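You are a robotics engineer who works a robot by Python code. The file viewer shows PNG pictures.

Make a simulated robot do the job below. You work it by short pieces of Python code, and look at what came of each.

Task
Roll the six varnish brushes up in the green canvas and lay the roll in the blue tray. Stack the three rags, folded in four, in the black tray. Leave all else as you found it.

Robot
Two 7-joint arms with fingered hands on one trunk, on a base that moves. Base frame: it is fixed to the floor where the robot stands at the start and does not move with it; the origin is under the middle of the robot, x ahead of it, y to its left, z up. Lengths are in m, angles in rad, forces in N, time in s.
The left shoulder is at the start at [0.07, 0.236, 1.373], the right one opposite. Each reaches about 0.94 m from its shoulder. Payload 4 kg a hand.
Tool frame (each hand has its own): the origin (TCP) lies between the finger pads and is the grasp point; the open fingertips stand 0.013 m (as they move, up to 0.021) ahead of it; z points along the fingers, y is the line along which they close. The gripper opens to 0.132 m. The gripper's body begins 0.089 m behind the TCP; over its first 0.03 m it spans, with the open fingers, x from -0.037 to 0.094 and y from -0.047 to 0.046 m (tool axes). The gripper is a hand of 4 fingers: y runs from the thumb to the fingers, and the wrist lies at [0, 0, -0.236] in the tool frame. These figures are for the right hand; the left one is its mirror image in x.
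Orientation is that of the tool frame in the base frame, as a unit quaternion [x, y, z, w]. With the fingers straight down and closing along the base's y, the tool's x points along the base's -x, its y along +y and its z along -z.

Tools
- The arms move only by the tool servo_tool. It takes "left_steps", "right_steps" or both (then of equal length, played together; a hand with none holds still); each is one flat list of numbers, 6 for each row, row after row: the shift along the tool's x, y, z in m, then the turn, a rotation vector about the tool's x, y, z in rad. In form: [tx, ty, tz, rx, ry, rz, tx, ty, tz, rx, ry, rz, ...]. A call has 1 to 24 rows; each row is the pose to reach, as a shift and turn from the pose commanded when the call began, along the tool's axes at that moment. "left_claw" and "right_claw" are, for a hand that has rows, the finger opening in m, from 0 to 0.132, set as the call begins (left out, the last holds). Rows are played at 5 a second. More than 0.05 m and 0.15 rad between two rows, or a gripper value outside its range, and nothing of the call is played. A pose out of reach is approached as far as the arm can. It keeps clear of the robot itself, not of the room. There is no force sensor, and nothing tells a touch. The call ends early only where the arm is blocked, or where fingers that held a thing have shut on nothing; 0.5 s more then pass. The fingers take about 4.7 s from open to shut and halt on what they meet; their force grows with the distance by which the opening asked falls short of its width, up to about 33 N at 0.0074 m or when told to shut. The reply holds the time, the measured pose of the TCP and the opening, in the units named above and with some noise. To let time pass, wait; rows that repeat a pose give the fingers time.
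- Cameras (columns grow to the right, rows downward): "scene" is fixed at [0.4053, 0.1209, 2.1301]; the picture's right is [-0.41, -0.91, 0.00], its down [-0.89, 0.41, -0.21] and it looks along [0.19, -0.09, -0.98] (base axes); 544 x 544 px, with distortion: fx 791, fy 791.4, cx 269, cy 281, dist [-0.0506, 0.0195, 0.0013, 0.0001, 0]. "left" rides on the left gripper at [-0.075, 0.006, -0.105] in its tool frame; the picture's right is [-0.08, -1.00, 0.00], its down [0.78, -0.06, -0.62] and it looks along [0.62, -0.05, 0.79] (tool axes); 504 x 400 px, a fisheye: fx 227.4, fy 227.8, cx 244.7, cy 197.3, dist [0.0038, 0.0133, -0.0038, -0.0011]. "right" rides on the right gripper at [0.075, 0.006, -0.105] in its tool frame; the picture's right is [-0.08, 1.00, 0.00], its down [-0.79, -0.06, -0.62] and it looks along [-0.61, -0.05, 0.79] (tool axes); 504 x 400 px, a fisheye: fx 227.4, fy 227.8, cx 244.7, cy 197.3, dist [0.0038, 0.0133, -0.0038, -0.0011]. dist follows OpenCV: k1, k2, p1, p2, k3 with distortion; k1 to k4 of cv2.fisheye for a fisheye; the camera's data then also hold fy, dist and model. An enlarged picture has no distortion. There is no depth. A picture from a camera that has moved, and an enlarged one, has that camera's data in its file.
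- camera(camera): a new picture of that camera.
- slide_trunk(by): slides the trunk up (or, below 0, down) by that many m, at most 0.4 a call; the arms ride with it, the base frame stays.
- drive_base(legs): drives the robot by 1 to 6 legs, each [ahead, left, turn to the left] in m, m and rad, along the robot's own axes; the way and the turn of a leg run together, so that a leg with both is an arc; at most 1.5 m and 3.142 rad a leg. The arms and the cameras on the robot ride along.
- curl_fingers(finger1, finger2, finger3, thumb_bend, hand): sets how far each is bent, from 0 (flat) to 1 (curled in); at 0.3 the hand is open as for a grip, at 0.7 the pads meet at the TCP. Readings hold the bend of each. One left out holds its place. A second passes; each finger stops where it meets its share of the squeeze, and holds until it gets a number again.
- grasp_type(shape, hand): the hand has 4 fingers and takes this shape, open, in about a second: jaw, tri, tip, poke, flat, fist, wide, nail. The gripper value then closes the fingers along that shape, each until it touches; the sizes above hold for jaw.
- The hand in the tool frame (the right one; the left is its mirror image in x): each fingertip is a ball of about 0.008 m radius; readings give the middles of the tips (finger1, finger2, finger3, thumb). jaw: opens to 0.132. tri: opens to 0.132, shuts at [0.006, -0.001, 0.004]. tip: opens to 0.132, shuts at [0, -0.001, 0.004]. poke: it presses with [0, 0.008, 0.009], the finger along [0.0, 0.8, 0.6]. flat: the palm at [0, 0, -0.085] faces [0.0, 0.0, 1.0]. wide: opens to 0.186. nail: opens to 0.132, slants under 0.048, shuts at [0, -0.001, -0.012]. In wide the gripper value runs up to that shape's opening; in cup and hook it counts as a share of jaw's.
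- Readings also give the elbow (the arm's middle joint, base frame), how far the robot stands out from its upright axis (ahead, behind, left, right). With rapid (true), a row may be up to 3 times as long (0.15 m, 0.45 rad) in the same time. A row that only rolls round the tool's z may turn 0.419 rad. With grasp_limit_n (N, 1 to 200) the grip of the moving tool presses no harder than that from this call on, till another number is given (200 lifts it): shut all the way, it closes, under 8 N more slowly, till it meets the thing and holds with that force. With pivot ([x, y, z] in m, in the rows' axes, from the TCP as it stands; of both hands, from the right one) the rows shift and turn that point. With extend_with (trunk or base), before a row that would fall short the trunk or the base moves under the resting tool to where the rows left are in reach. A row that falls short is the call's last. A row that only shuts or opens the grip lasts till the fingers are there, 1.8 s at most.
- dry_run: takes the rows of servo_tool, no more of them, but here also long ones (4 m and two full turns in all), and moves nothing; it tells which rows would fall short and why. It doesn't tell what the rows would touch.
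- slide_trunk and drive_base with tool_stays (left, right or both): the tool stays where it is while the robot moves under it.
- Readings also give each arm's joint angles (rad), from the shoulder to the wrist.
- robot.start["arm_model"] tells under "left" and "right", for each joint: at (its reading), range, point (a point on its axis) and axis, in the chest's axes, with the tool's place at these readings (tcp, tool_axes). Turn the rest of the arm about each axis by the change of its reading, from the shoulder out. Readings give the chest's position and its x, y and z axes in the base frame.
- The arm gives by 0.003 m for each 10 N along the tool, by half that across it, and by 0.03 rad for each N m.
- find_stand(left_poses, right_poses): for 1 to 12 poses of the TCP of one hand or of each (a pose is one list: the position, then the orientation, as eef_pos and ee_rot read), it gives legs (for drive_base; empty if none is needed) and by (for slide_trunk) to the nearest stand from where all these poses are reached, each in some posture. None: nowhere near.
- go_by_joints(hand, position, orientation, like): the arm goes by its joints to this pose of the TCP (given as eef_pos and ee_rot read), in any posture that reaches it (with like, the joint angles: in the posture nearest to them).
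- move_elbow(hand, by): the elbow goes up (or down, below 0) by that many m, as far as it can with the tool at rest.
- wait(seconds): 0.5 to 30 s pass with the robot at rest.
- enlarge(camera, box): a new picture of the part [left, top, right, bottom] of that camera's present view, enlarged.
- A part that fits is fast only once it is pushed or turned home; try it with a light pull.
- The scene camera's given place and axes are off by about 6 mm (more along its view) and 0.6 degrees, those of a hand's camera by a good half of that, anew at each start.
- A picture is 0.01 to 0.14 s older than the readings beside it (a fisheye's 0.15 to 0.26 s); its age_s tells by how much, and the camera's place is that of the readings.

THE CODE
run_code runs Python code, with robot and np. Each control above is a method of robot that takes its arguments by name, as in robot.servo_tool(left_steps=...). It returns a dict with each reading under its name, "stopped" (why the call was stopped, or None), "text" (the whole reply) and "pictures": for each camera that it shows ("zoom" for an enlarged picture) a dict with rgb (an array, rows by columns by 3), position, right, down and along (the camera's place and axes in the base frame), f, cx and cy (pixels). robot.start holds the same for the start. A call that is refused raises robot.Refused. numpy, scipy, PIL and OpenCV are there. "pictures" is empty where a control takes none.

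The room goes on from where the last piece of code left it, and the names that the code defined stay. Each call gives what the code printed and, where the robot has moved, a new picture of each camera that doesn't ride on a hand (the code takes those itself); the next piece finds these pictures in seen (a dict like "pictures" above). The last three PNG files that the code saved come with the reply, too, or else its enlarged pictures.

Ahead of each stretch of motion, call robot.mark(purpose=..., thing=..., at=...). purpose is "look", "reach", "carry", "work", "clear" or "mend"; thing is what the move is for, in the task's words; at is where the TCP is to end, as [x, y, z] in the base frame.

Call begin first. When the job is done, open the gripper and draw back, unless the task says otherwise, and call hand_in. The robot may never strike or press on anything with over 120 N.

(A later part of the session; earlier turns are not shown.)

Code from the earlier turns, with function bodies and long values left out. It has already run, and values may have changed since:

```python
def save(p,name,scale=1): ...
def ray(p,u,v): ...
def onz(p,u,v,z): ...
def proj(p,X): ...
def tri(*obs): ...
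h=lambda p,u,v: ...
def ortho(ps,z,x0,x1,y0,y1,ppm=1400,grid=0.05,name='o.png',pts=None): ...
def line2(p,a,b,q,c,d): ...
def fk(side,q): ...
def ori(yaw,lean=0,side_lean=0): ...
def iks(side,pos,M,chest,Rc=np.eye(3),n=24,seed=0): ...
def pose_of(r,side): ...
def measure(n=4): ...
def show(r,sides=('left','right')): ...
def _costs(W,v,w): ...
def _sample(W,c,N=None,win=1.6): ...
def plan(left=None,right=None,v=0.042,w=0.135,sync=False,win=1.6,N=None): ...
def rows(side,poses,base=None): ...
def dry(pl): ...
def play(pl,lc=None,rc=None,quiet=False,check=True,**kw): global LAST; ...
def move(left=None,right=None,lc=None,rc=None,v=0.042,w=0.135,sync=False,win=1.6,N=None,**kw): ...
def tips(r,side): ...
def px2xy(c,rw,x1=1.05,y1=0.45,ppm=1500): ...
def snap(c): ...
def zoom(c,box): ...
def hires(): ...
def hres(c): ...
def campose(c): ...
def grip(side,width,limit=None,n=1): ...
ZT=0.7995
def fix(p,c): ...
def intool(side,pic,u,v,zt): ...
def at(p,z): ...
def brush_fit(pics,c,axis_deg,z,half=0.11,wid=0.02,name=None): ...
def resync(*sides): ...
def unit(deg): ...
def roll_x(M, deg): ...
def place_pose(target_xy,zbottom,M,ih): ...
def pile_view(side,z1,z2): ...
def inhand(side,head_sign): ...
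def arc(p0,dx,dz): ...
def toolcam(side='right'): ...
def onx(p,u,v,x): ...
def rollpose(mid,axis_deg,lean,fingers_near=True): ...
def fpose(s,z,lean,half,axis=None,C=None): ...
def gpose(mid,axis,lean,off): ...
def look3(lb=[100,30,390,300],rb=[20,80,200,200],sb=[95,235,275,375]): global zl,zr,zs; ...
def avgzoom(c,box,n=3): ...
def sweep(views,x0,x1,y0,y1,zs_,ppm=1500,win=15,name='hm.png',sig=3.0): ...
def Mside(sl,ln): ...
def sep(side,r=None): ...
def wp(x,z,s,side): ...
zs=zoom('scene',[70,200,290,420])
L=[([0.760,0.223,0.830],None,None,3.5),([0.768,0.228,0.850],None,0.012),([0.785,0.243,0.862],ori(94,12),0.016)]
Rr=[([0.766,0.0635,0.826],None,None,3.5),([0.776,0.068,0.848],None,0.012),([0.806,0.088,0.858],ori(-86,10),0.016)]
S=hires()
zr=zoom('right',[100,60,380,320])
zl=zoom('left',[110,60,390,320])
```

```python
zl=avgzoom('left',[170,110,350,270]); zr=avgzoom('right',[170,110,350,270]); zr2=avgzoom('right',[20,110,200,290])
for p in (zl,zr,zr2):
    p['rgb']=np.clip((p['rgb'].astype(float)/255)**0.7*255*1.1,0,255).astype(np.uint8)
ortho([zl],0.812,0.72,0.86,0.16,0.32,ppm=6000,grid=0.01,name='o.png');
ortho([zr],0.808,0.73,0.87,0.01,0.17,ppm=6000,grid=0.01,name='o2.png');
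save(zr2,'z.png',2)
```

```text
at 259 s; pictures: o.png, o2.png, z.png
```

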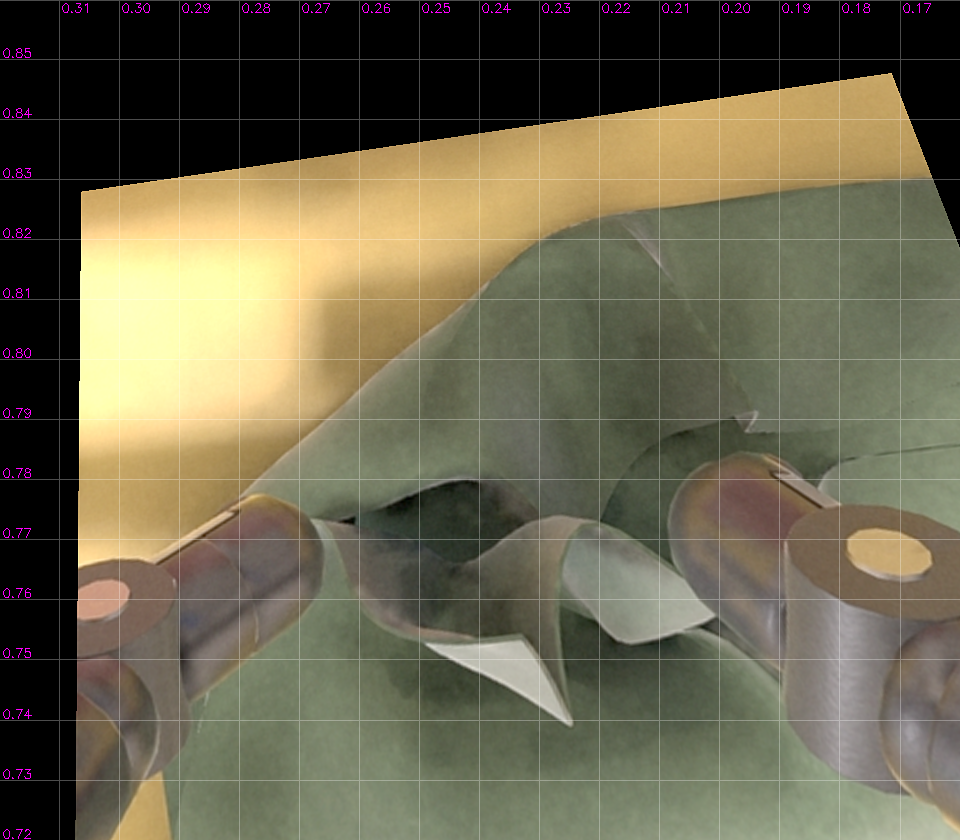

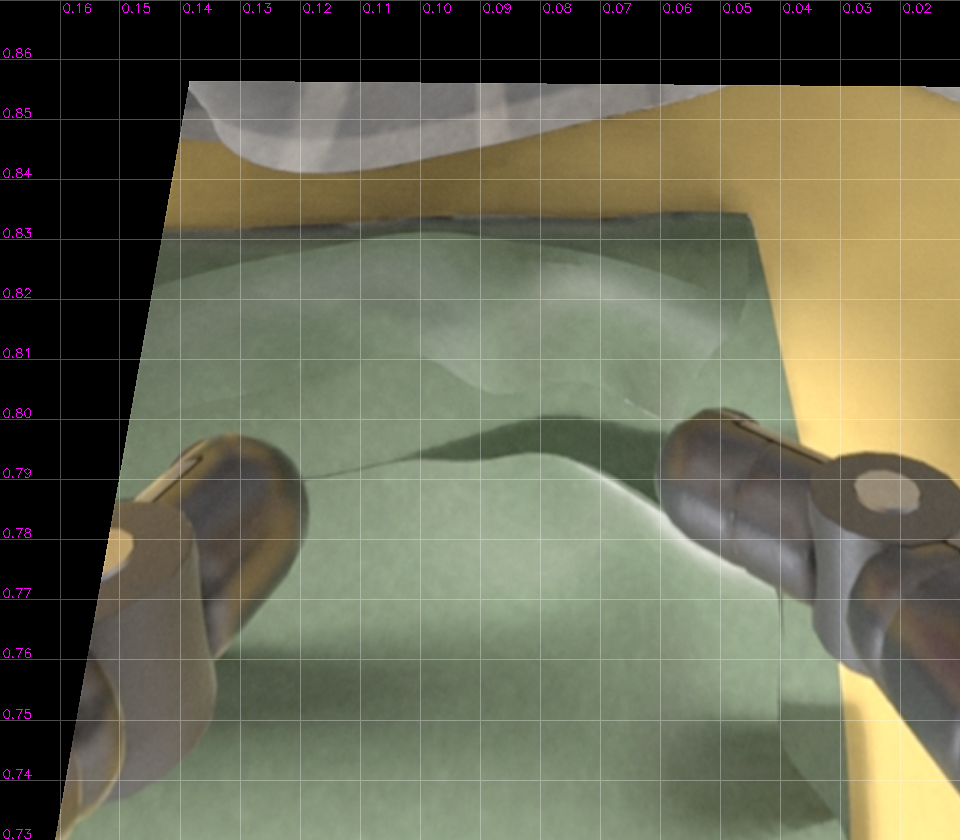

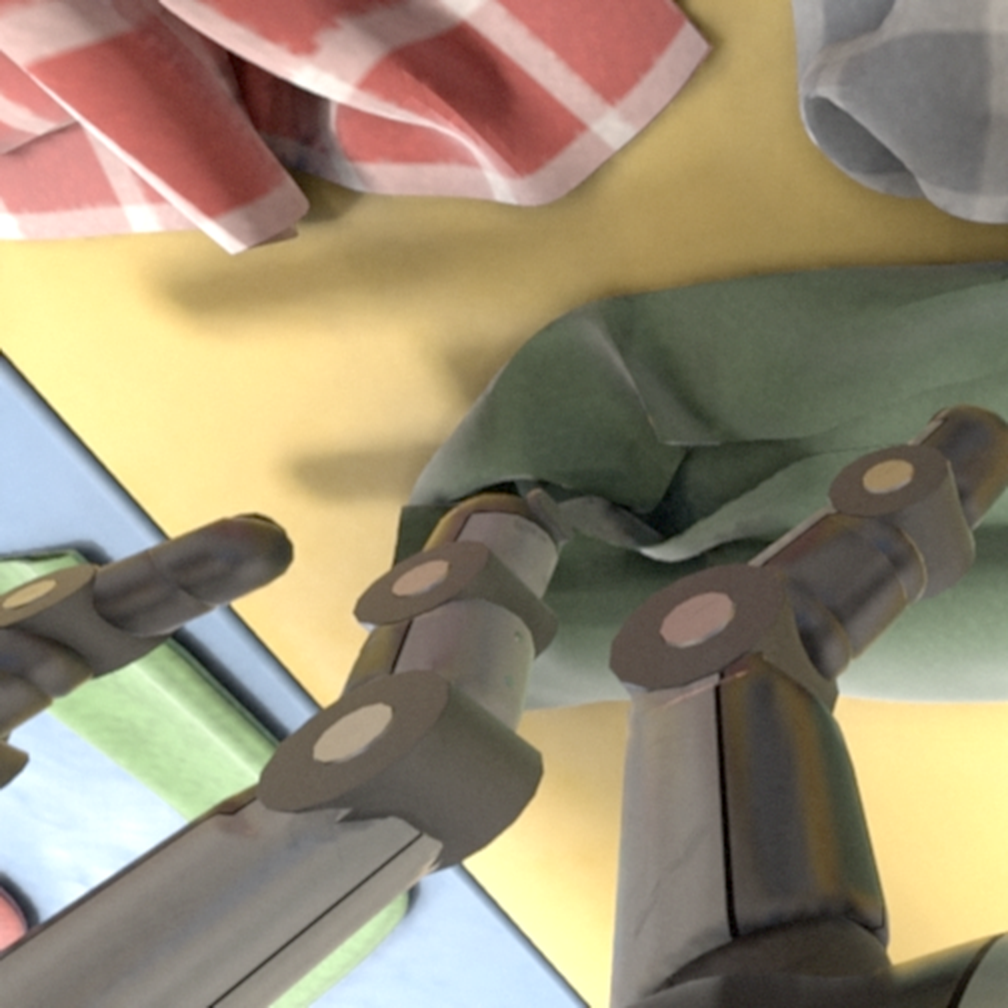

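```python
robot.mark(purpose='reach',thing='green canvas: far edge',at=[0.7955,0.2255,0.812])
pL=np.array([0.7955,0.226,0.8120]); ML=ori(96,7); pR=np.array([0.8125,0.0895,0.8122]); MR=ori(-86,7)
L=[(pL+[0.002,0,0.028],ML,0.016),(pL+[0,0,0.007],None,0.010),(pL,None,0.004)]
Rr=[(pR+[0.002,0,0.028],MR,0.016),(pR+[0,0,0.007],None,0.010),(pR,None,0.004)]
r=move(L,Rr,lc=0.038,win=1.0,sync=True)
print(tips(r,'left').round(4)); print(tips(r,'right').round(4))
qL=pL+0.002*unit(-86); qR=pR+0.002*unit(94)
r=move([(qL,None,None,7),(qL,None,None,1)],[(qR,None,None,7),(qR,None,None,1)],lc=0,rc=0,win=1.0,grasp_limit_n=20)
print(sep('left'),sep('right'))
def gam(p,g=0.7):
    p=dict(p); p['rgb']=np.clip((p['rgb'].astype(float)/255)**g*255*1.05,0,255).astype(np.uint8); return p
zl=gam(zoom('left',[150,90,370,290])); zr=gam(zoom('right',[140,90,360,290])); save(zl,'zl.png',1.6); save(zr,'z.png',1.6)
```

```text
t 261.6 stopped None
  left [0.7964, 0.225, 0.814] err mm [ 0.9 -1.   2. ] rot 0.005 w 0.0375 elbow [0.5639, 0.3739, 1.272] q [1.323, 0.08, -2.059, 0.923, -0.935, -0.009, -2.176]
  right [0.8134, 0.0888, 0.8134] err mm [ 0.9 -0.7  1.2] rot 0.007 w 0.0434 elbow [0.4479, -0.0451, 1.0841] q [0.489, -0.152, -0.307, 1.052, 0.188, -1.436, 1.724]
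[[0.807  0.3286 0.8282]
 [0.7946 0.2519 0.8086]
 [0.7618 0.3221 0.8207]
 [0.8005 0.1971 0.8102]]
[[ 0.8419 -0.012   0.8275]
 [ 0.8161  0.0596  0.8074]
 [ 0.7972 -0.0156  0.8222]
 [ 0.8108  0.1196  0.8098]]
t 266.1 stopped None
  left [0.7968, 0.2218, 0.8135] err mm [ 1.2 -2.2  1.5] rot 0.011 w 0.0081 elbow [0.564, 0.373, 1.272] q [1.321, 0.079, -2.058, 0.923, -0.932, -0.01, -2.175]
  right [0.8134, 0.0916, 0.8133] err mm [1.  0.1 1.1] rot 0.004 w 0.0059 elbow [0.449, -0.043, 1.085] q [0.492, -0.155, -0.311, 1.045, 0.194, -1.438, 1.731]
0.0181 0.019
at 266 s; pictures: scene, zl.png, z.png
```

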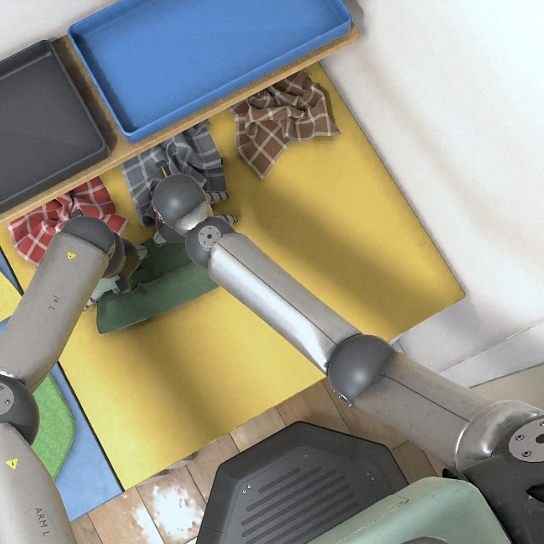

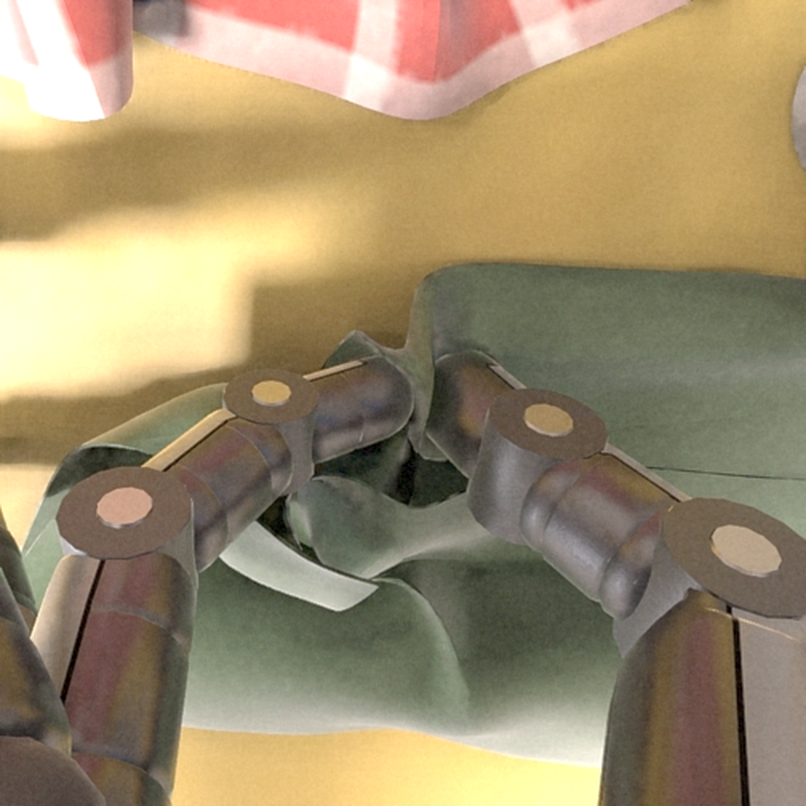

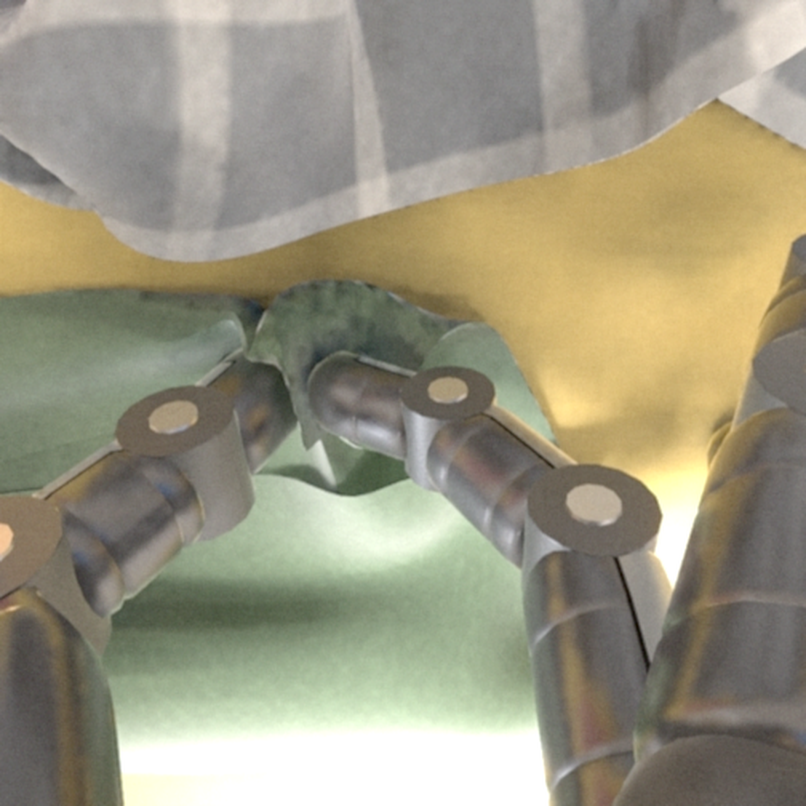

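```python
robot.mark(purpose='work',thing='green canvas: wrap the far flap over the roll',at=[0.785,0.232,0.858])
r=move([([0.795,0.225,0.828],None,0.010),([0.786,0.232,0.858],None,0.016)],[([0.812,0.091,0.828],None,0.010),([0.799,0.083,0.858],None,0.016)],win=1.2,sync=True)
print(sep('left'),sep('right'))
zs=zoom('scene',[70,200,290,420]); save(gam(zs),'s.png',2)
zl=gam(snap('left')); zr=gam(snap('right')); save(zl,'zl.png',2); save(zr,'z.png',2)
```

```text
t 267.9 stopped None
  left [0.786, 0.2262, 0.8579] err mm [ 0.  -5.8 -0.1] rot 0.013 w 0.0078 elbow [0.569, 0.4061, 1.3041] q [1.412, 0.171, -2.014, 1.133, -1.0, -0.054, -2.105]
  right [0.7998, 0.0851, 0.8577] err mm [ 0.8  2.1 -0.3] rot 0.006 w 0.0059 elbow [0.436, -0.056, 1.075] q [0.445, -0.119, -0.351, 1.257, 0.225, -1.593, 1.721]
0.0179 0.0169
at 268 s; pictures: scene, s.png, zl.png, z.png
```

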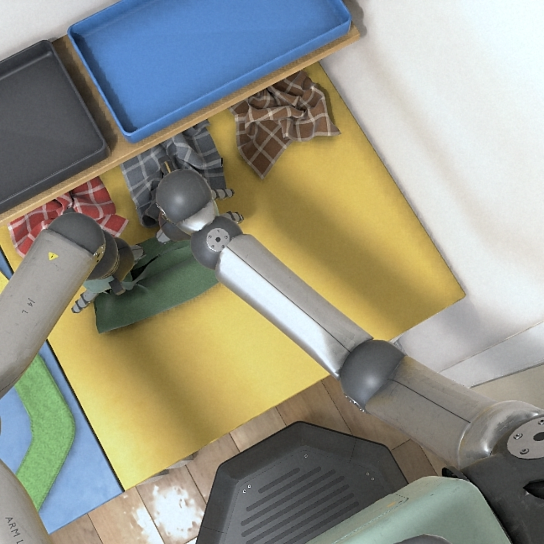

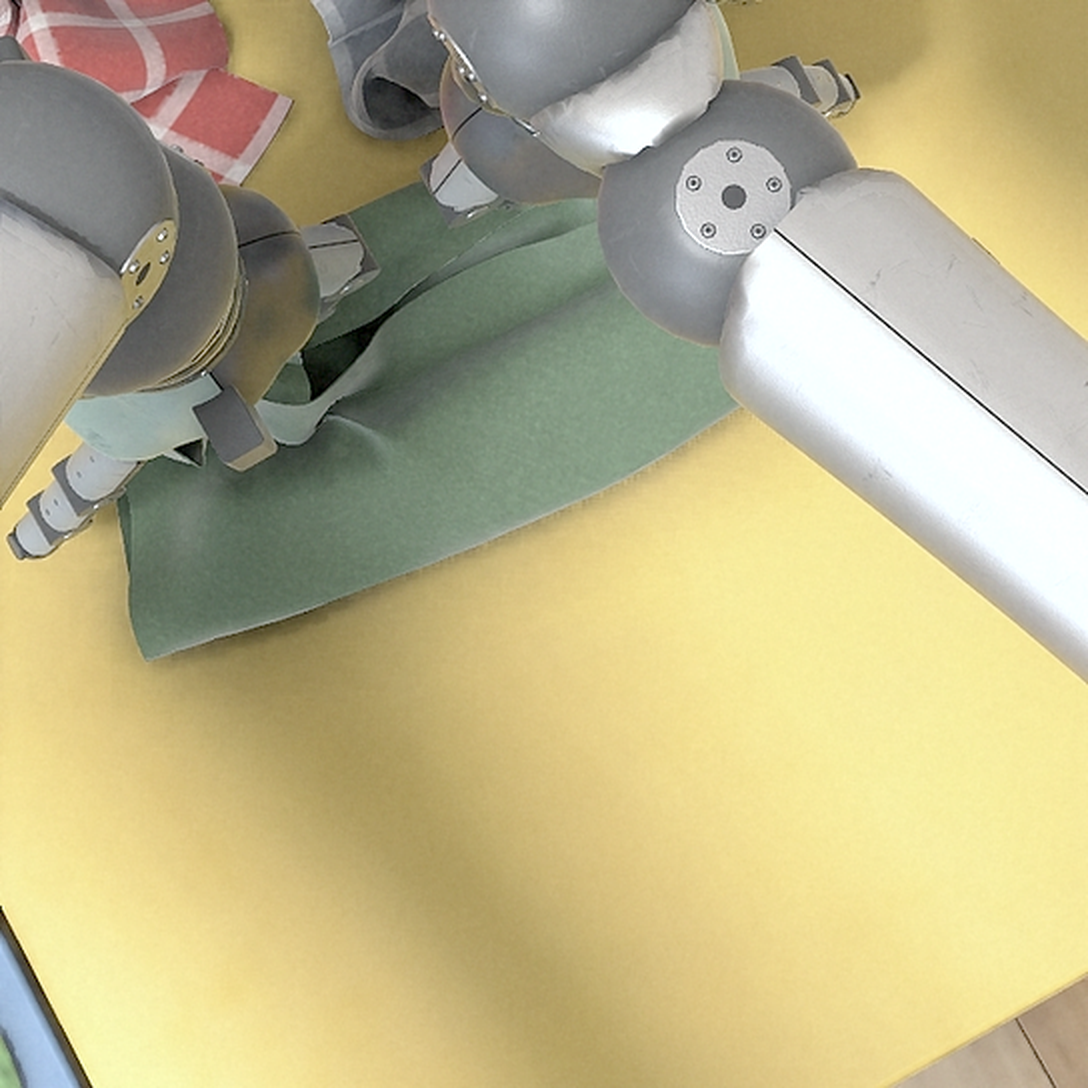

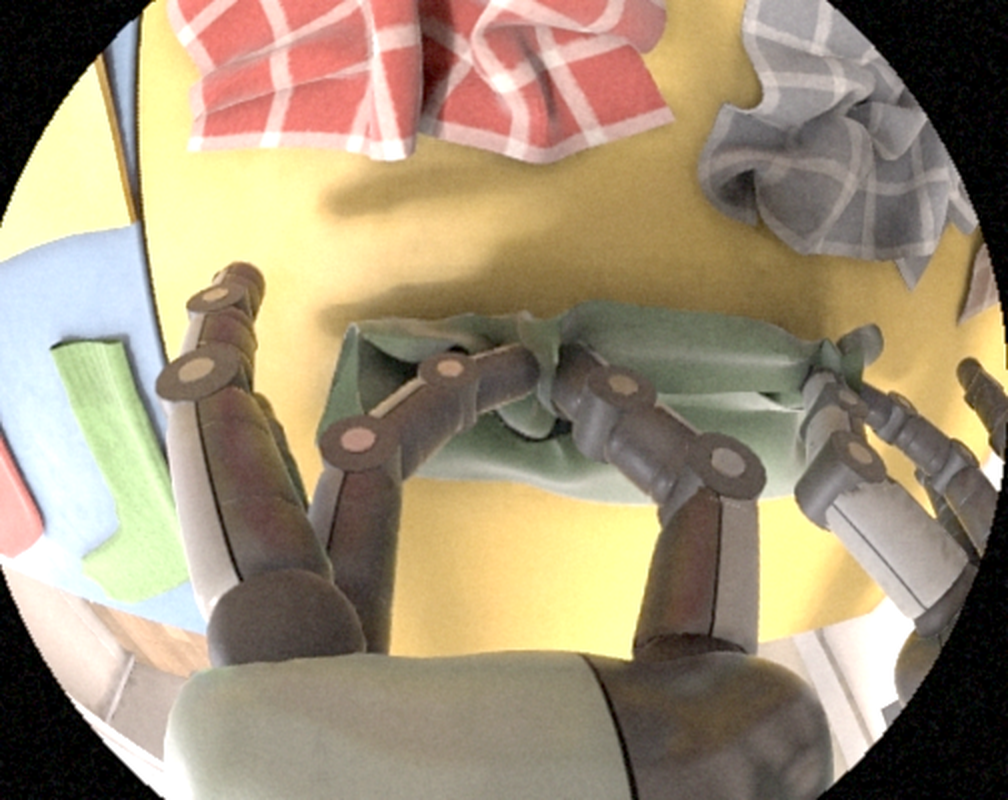

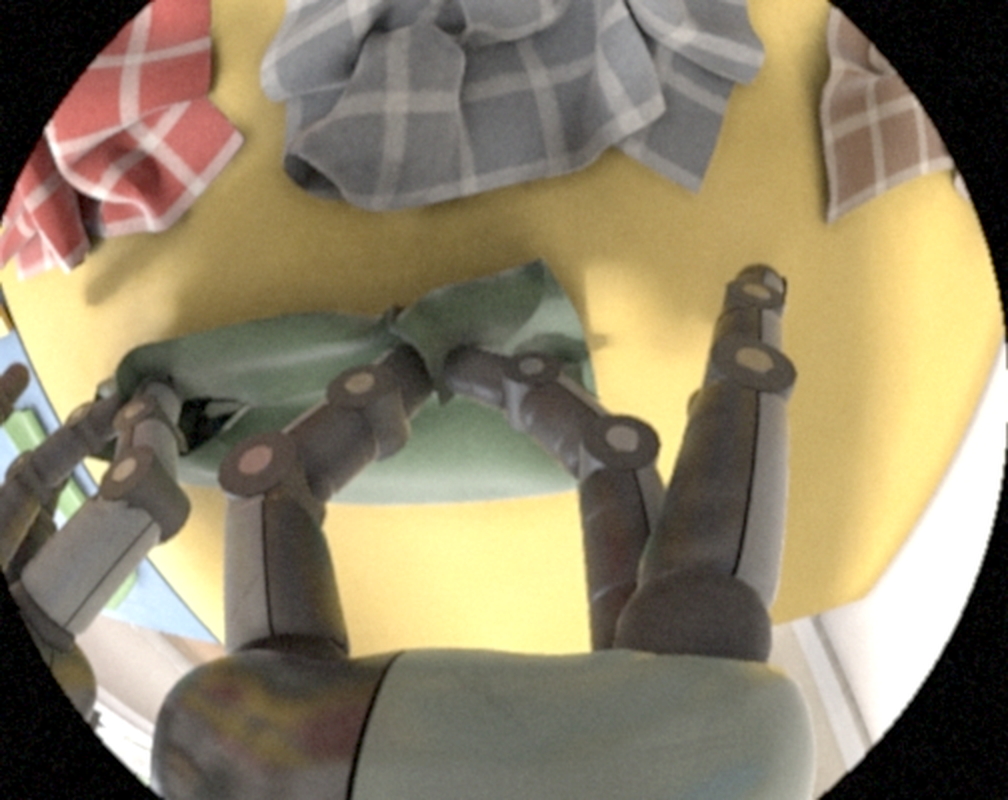

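```python
zl=gam(avgzoom('left',[150,110,320,260])); save(zl,'zl.png',2)
zr=gam(avgzoom('right',[160,100,320,240])); save(zr,'z.png',2)
zr2=gam(avgzoom('right',[30,130,190,270])); save(zr2,'s.png',2)
```

```text
at 268 s; pictures: zl.png, z.png, s.png
```

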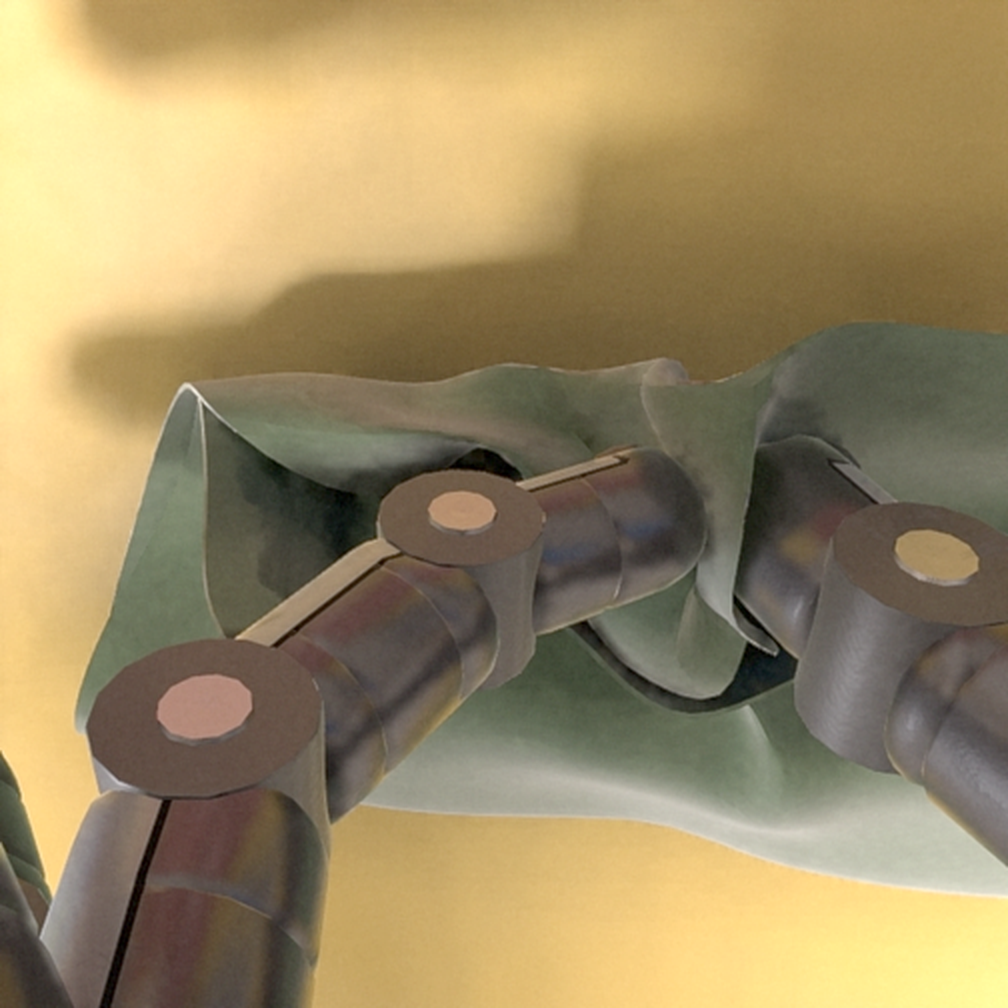

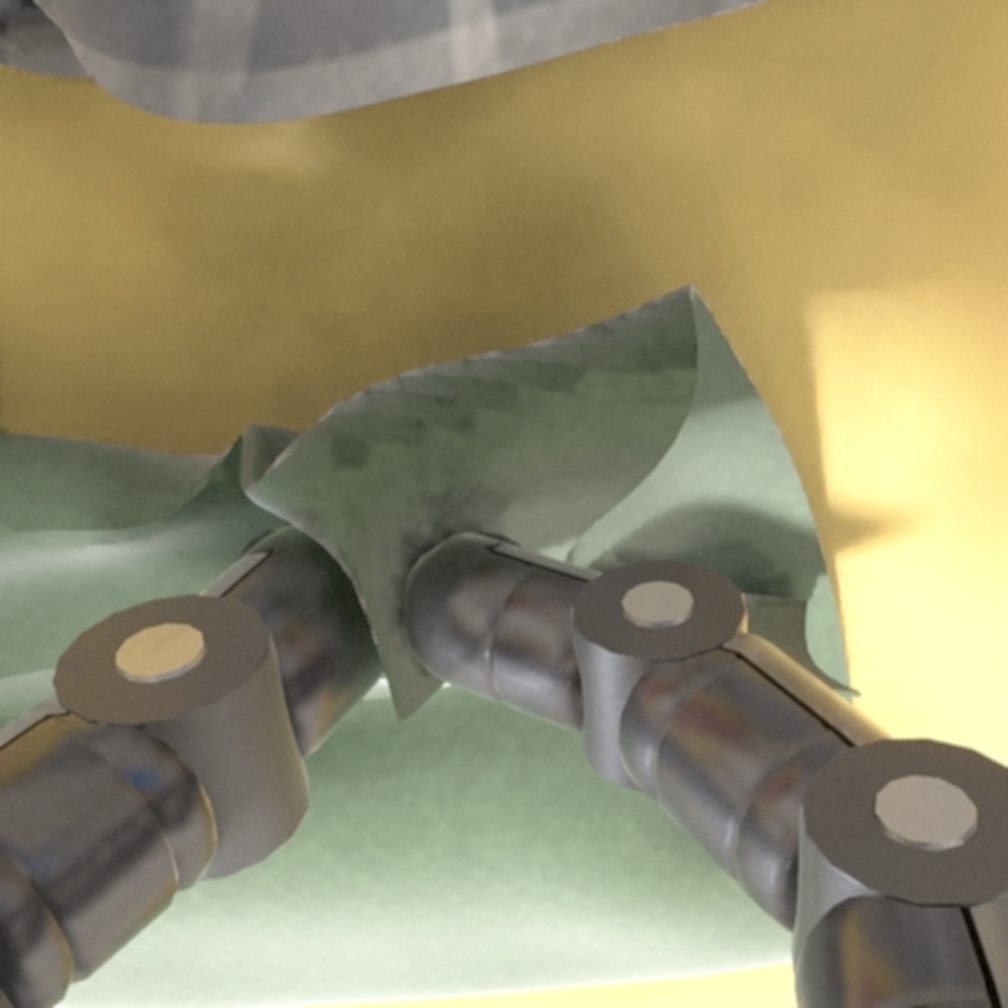

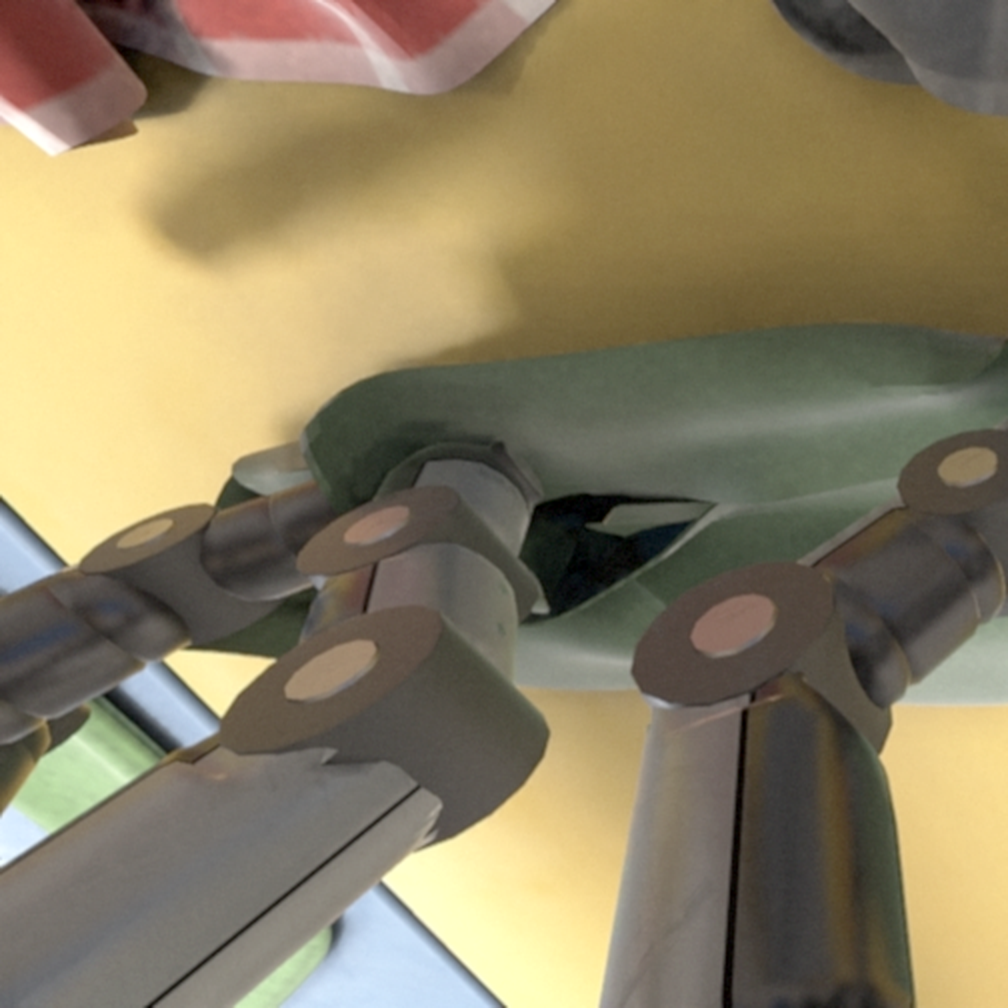

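```python
r=move([([0.775,0.2265,0.876],None,0.012),([0.752,0.2265,0.890],ori(95,9),0.016),([0.728,0.2265,0.887],ori(94,11),0.016)],
       [([0.787,0.0895,0.877],None,0.012),([0.762,0.0895,0.891],ori(-86,9),0.016),([0.737,0.0895,0.888],ori(-86,11),0.016)],win=1.4,sync=True)
print(sep('left'),sep('right'))
zs=zoom('scene',[70,200,290,420]); save(gam(zs),'s.png',2)
zl=gam(snap('left')); zr=gam(snap('right')); save(zl,'zl.png',2); save(zr,'z.png',2)
```

```text
t 270.1 stopped None
  left [0.7281, 0.2249, 0.8867] err mm [ 0.1 -1.6 -0.3] rot 0.004 w 0.0076 elbow [0.562, 0.451, 1.3249] q [1.47, 0.304, -1.995, 1.536, -1.044, -0.271, -1.925]
  right [0.7378, 0.0883, 0.8874] err mm [ 0.8 -1.2 -0.6] rot 0.004 w 0.0056 elbow [0.389, -0.094, 1.0471] q [0.286, -0.007, -0.517, 1.609, 0.295, -1.7, 1.798]
0.0179 0.0173
at 271 s; pictures: scene, s.png, zl.png, z.png
```

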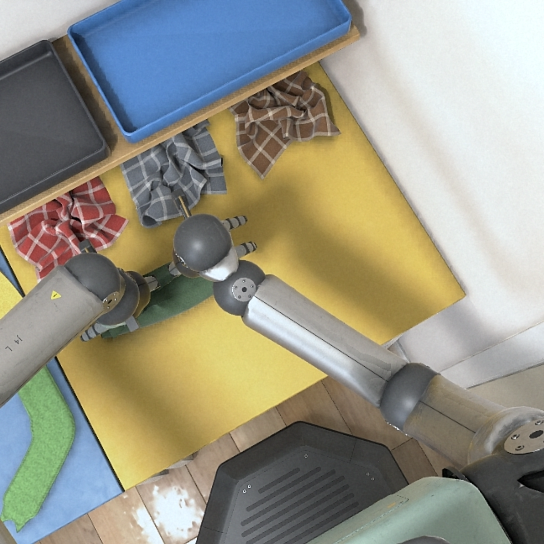

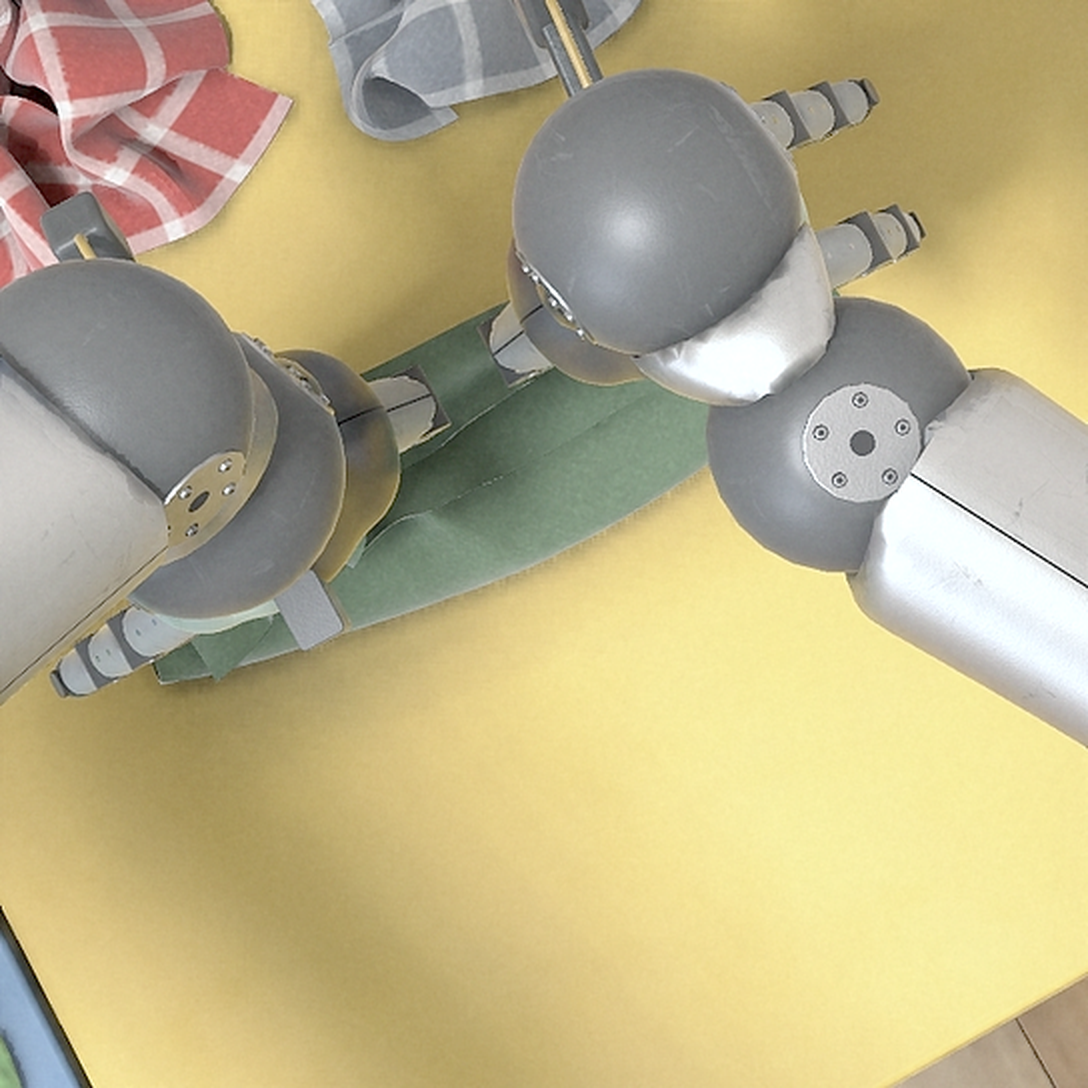

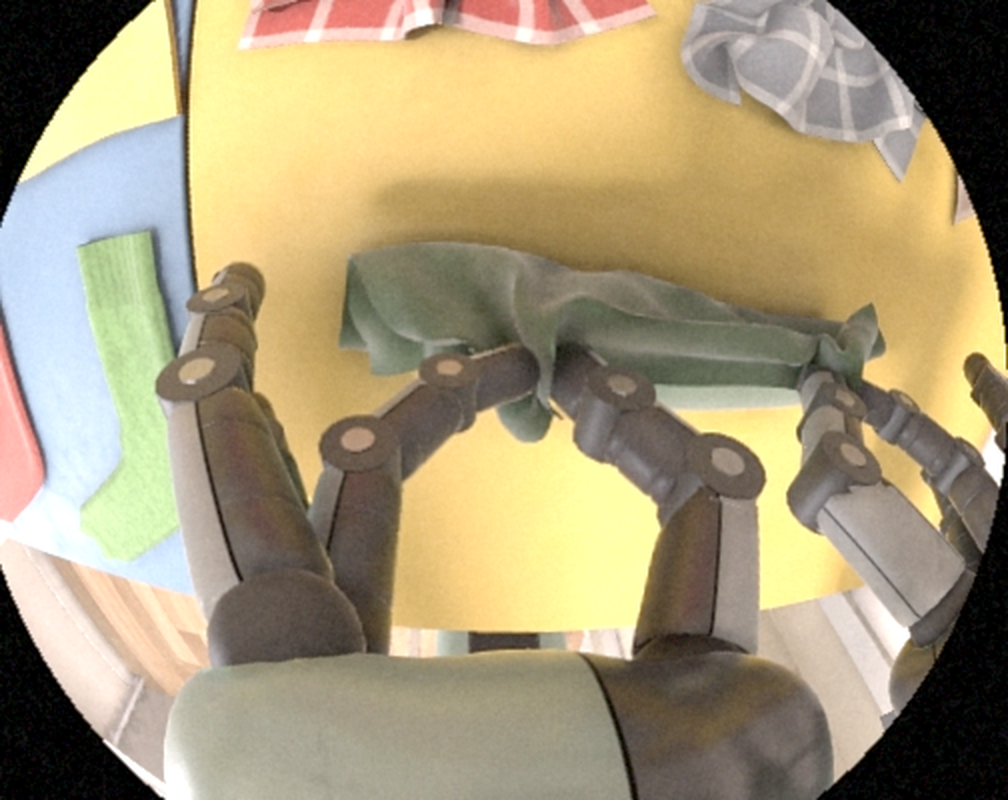

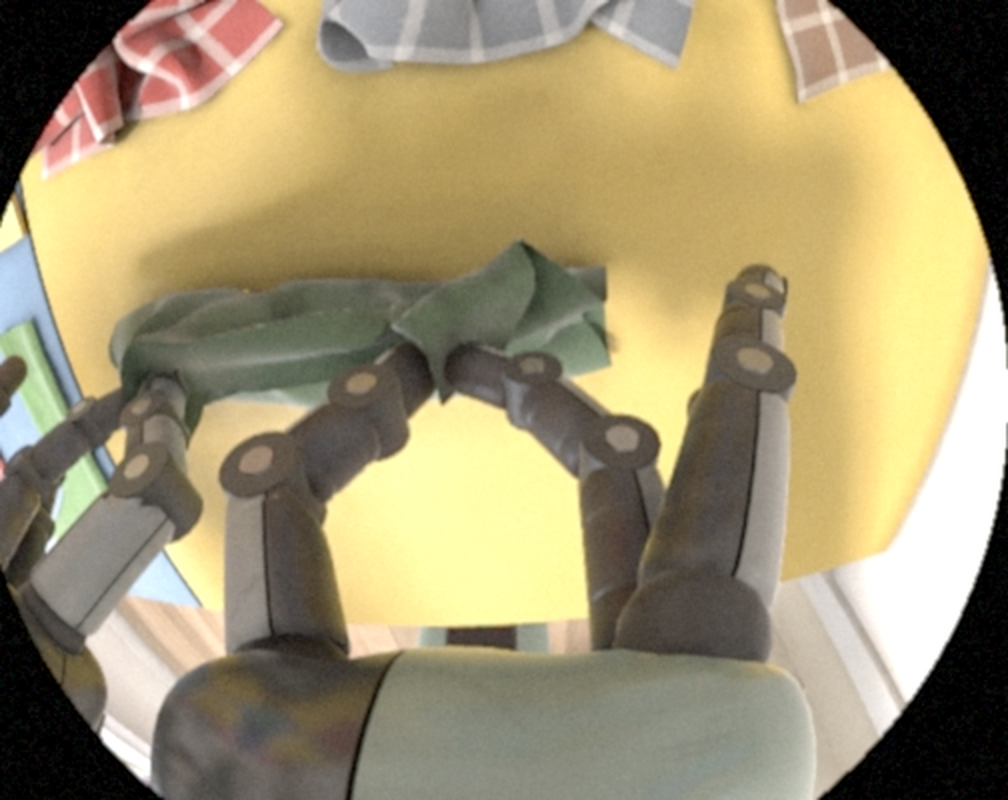

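```python
S=hires(); ortho([gam(p) for p in S],ZT+0.012,0.62,0.84,-0.04,0.34,ppm=2500,grid=0.02,name='o.png');
zl=gam(avgzoom('left',[160,90,450,260])); save(zl,'zl.png',2)
zr=gam(avgzoom('right',[50,90,320,240])); save(zr,'z.png',2)
pl_=snap('left'); pr_=snap('right')
for u,v in [(352,255),(420,241),(500,250),(620,272),(750,313),(830,320)]: print('L far',onz(pl_,u/2,v/2,0.812).round(3))
for u,v in [(170,294),(300,280),(420,280),(604,268),(610,362)]: print('R far',onz(pr_,u/2,v/2,0.81).round(3))
```

```text
L far [0.743 0.29  0.812]
L far [0.752 0.26  0.812]
L far [0.752 0.226 0.812]
L far [0.752 0.171 0.812]
L far [0.747 0.098 0.812]
L far [0.755 0.041 0.812]
R far [0.75  0.255 0.81 ]
R far [0.751 0.174 0.81 ]
R far [0.748 0.116 0.81 ]
R far [0.753 0.035 0.81 ]
R far [0.708 0.028 0.81 ]
at 272 s; pictures: o.png, zl.png, z.png
```

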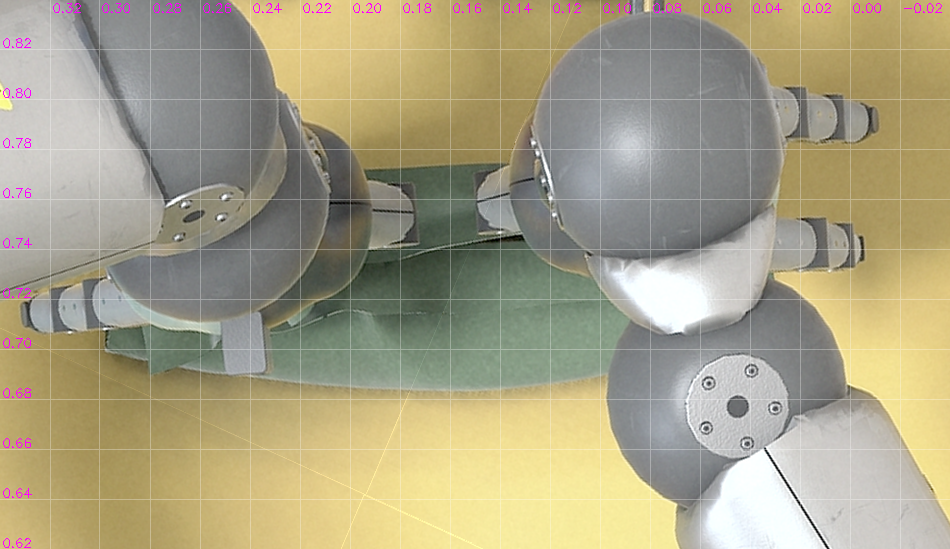

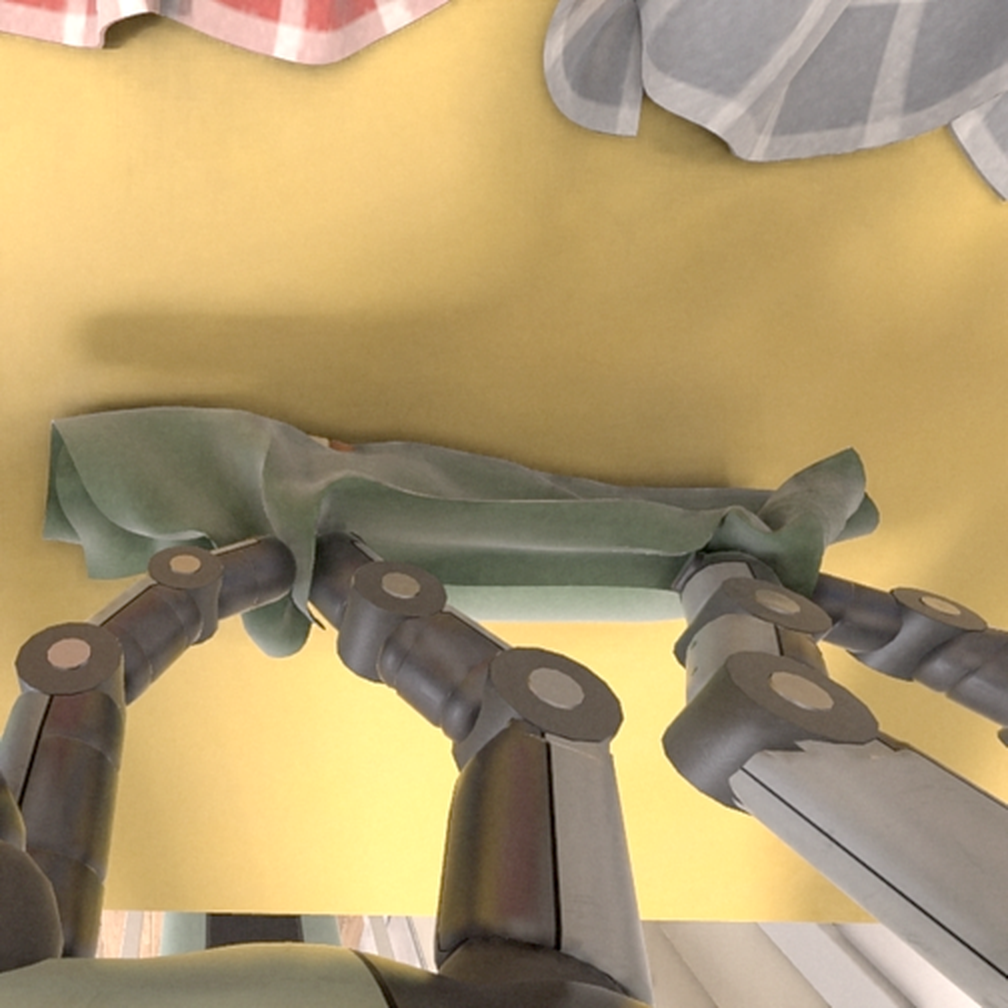

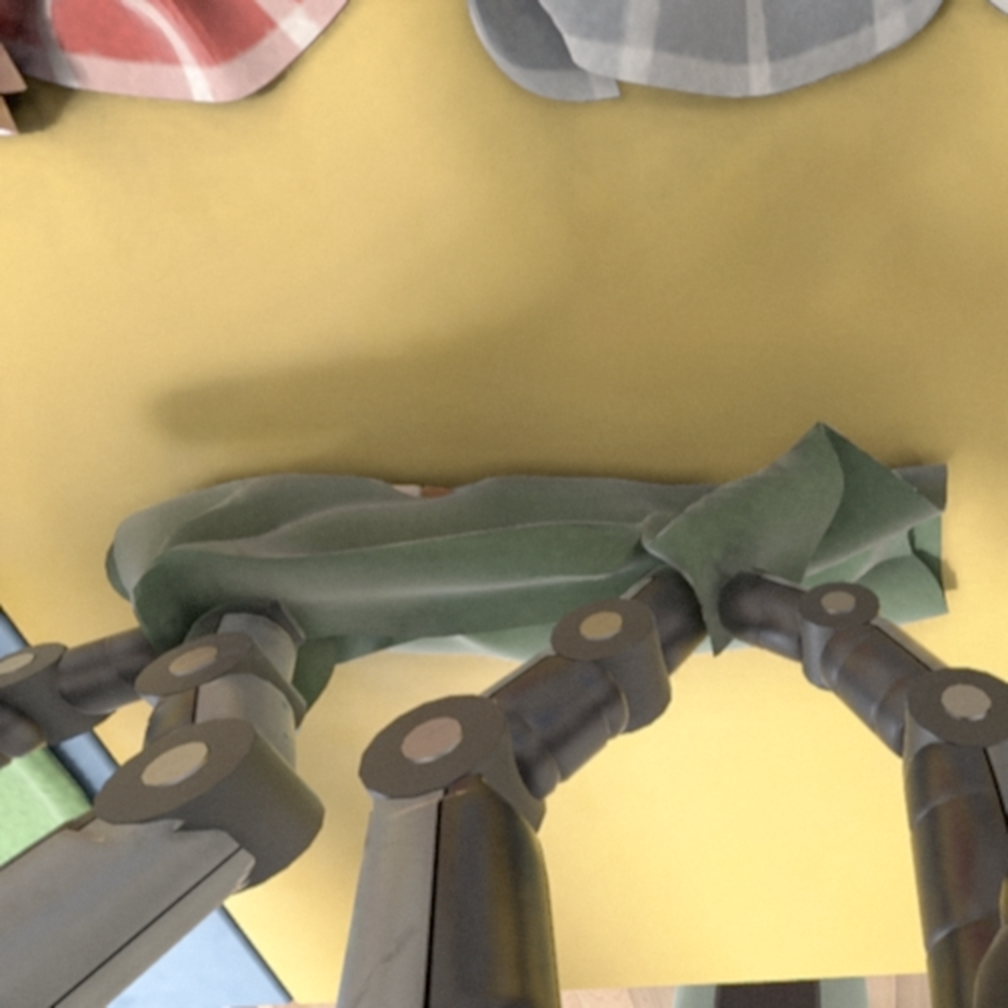

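```python
robot.mark(purpose='mend',thing='green canvas: open the far flap again and slide the bundle nearer',at=[0.705,0.2255,0.820])
L=[([0.758,0.226,0.878],ori(94,8),0.02),([0.780,0.2255,0.848],ori(94,5),0.02),([0.780,0.2255,0.821],ori(94,4),0.014),([0.705,0.2255,0.8195],ori(94,4),0.014)]
Rr=[([0.766,0.0905,0.879],ori(-86,9),0.02),([0.786,0.091,0.848],ori(-86,6),0.02),([0.784,0.091,0.8205],ori(-86,5),0.014),([0.711,0.091,0.819],ori(-86,5),0.014)]
r=move(L,Rr,win=1.4,sync=True)
print(sep('left'),sep('right'))
S=hires(); ortho([gam(p) for p in S],ZT+0.012,0.58,0.84,-0.04,0.34,ppm=2500,grid=0.02,name='o.png');
zl=gam(snap('left')); zr=gam(snap('right')); save(zl,'zl.png',2); save(zr,'z.png',2)
```

```text
t 274.7 stopped None
  left [0.7052, 0.2247, 0.819] err mm [ 0.2 -0.8 -0.5] rot 0.004 w 0.0076 elbow [0.5581, 0.4301, 1.2819] q [1.346, 0.243, -2.025, 1.347, -0.998, -0.173, -2.021]
  right [0.7118, 0.0908, 0.8189] err mm [ 0.8 -0.2 -0.1] rot 0.003 w 0.0056 elbow [0.3711, -0.0782, 1.042] q [0.236, -0.059, -0.476, 1.459, 0.316, -1.613, 1.738]
0.0179 0.0173
at 275 s; pictures: scene, o.png, zl.png, z.png
```

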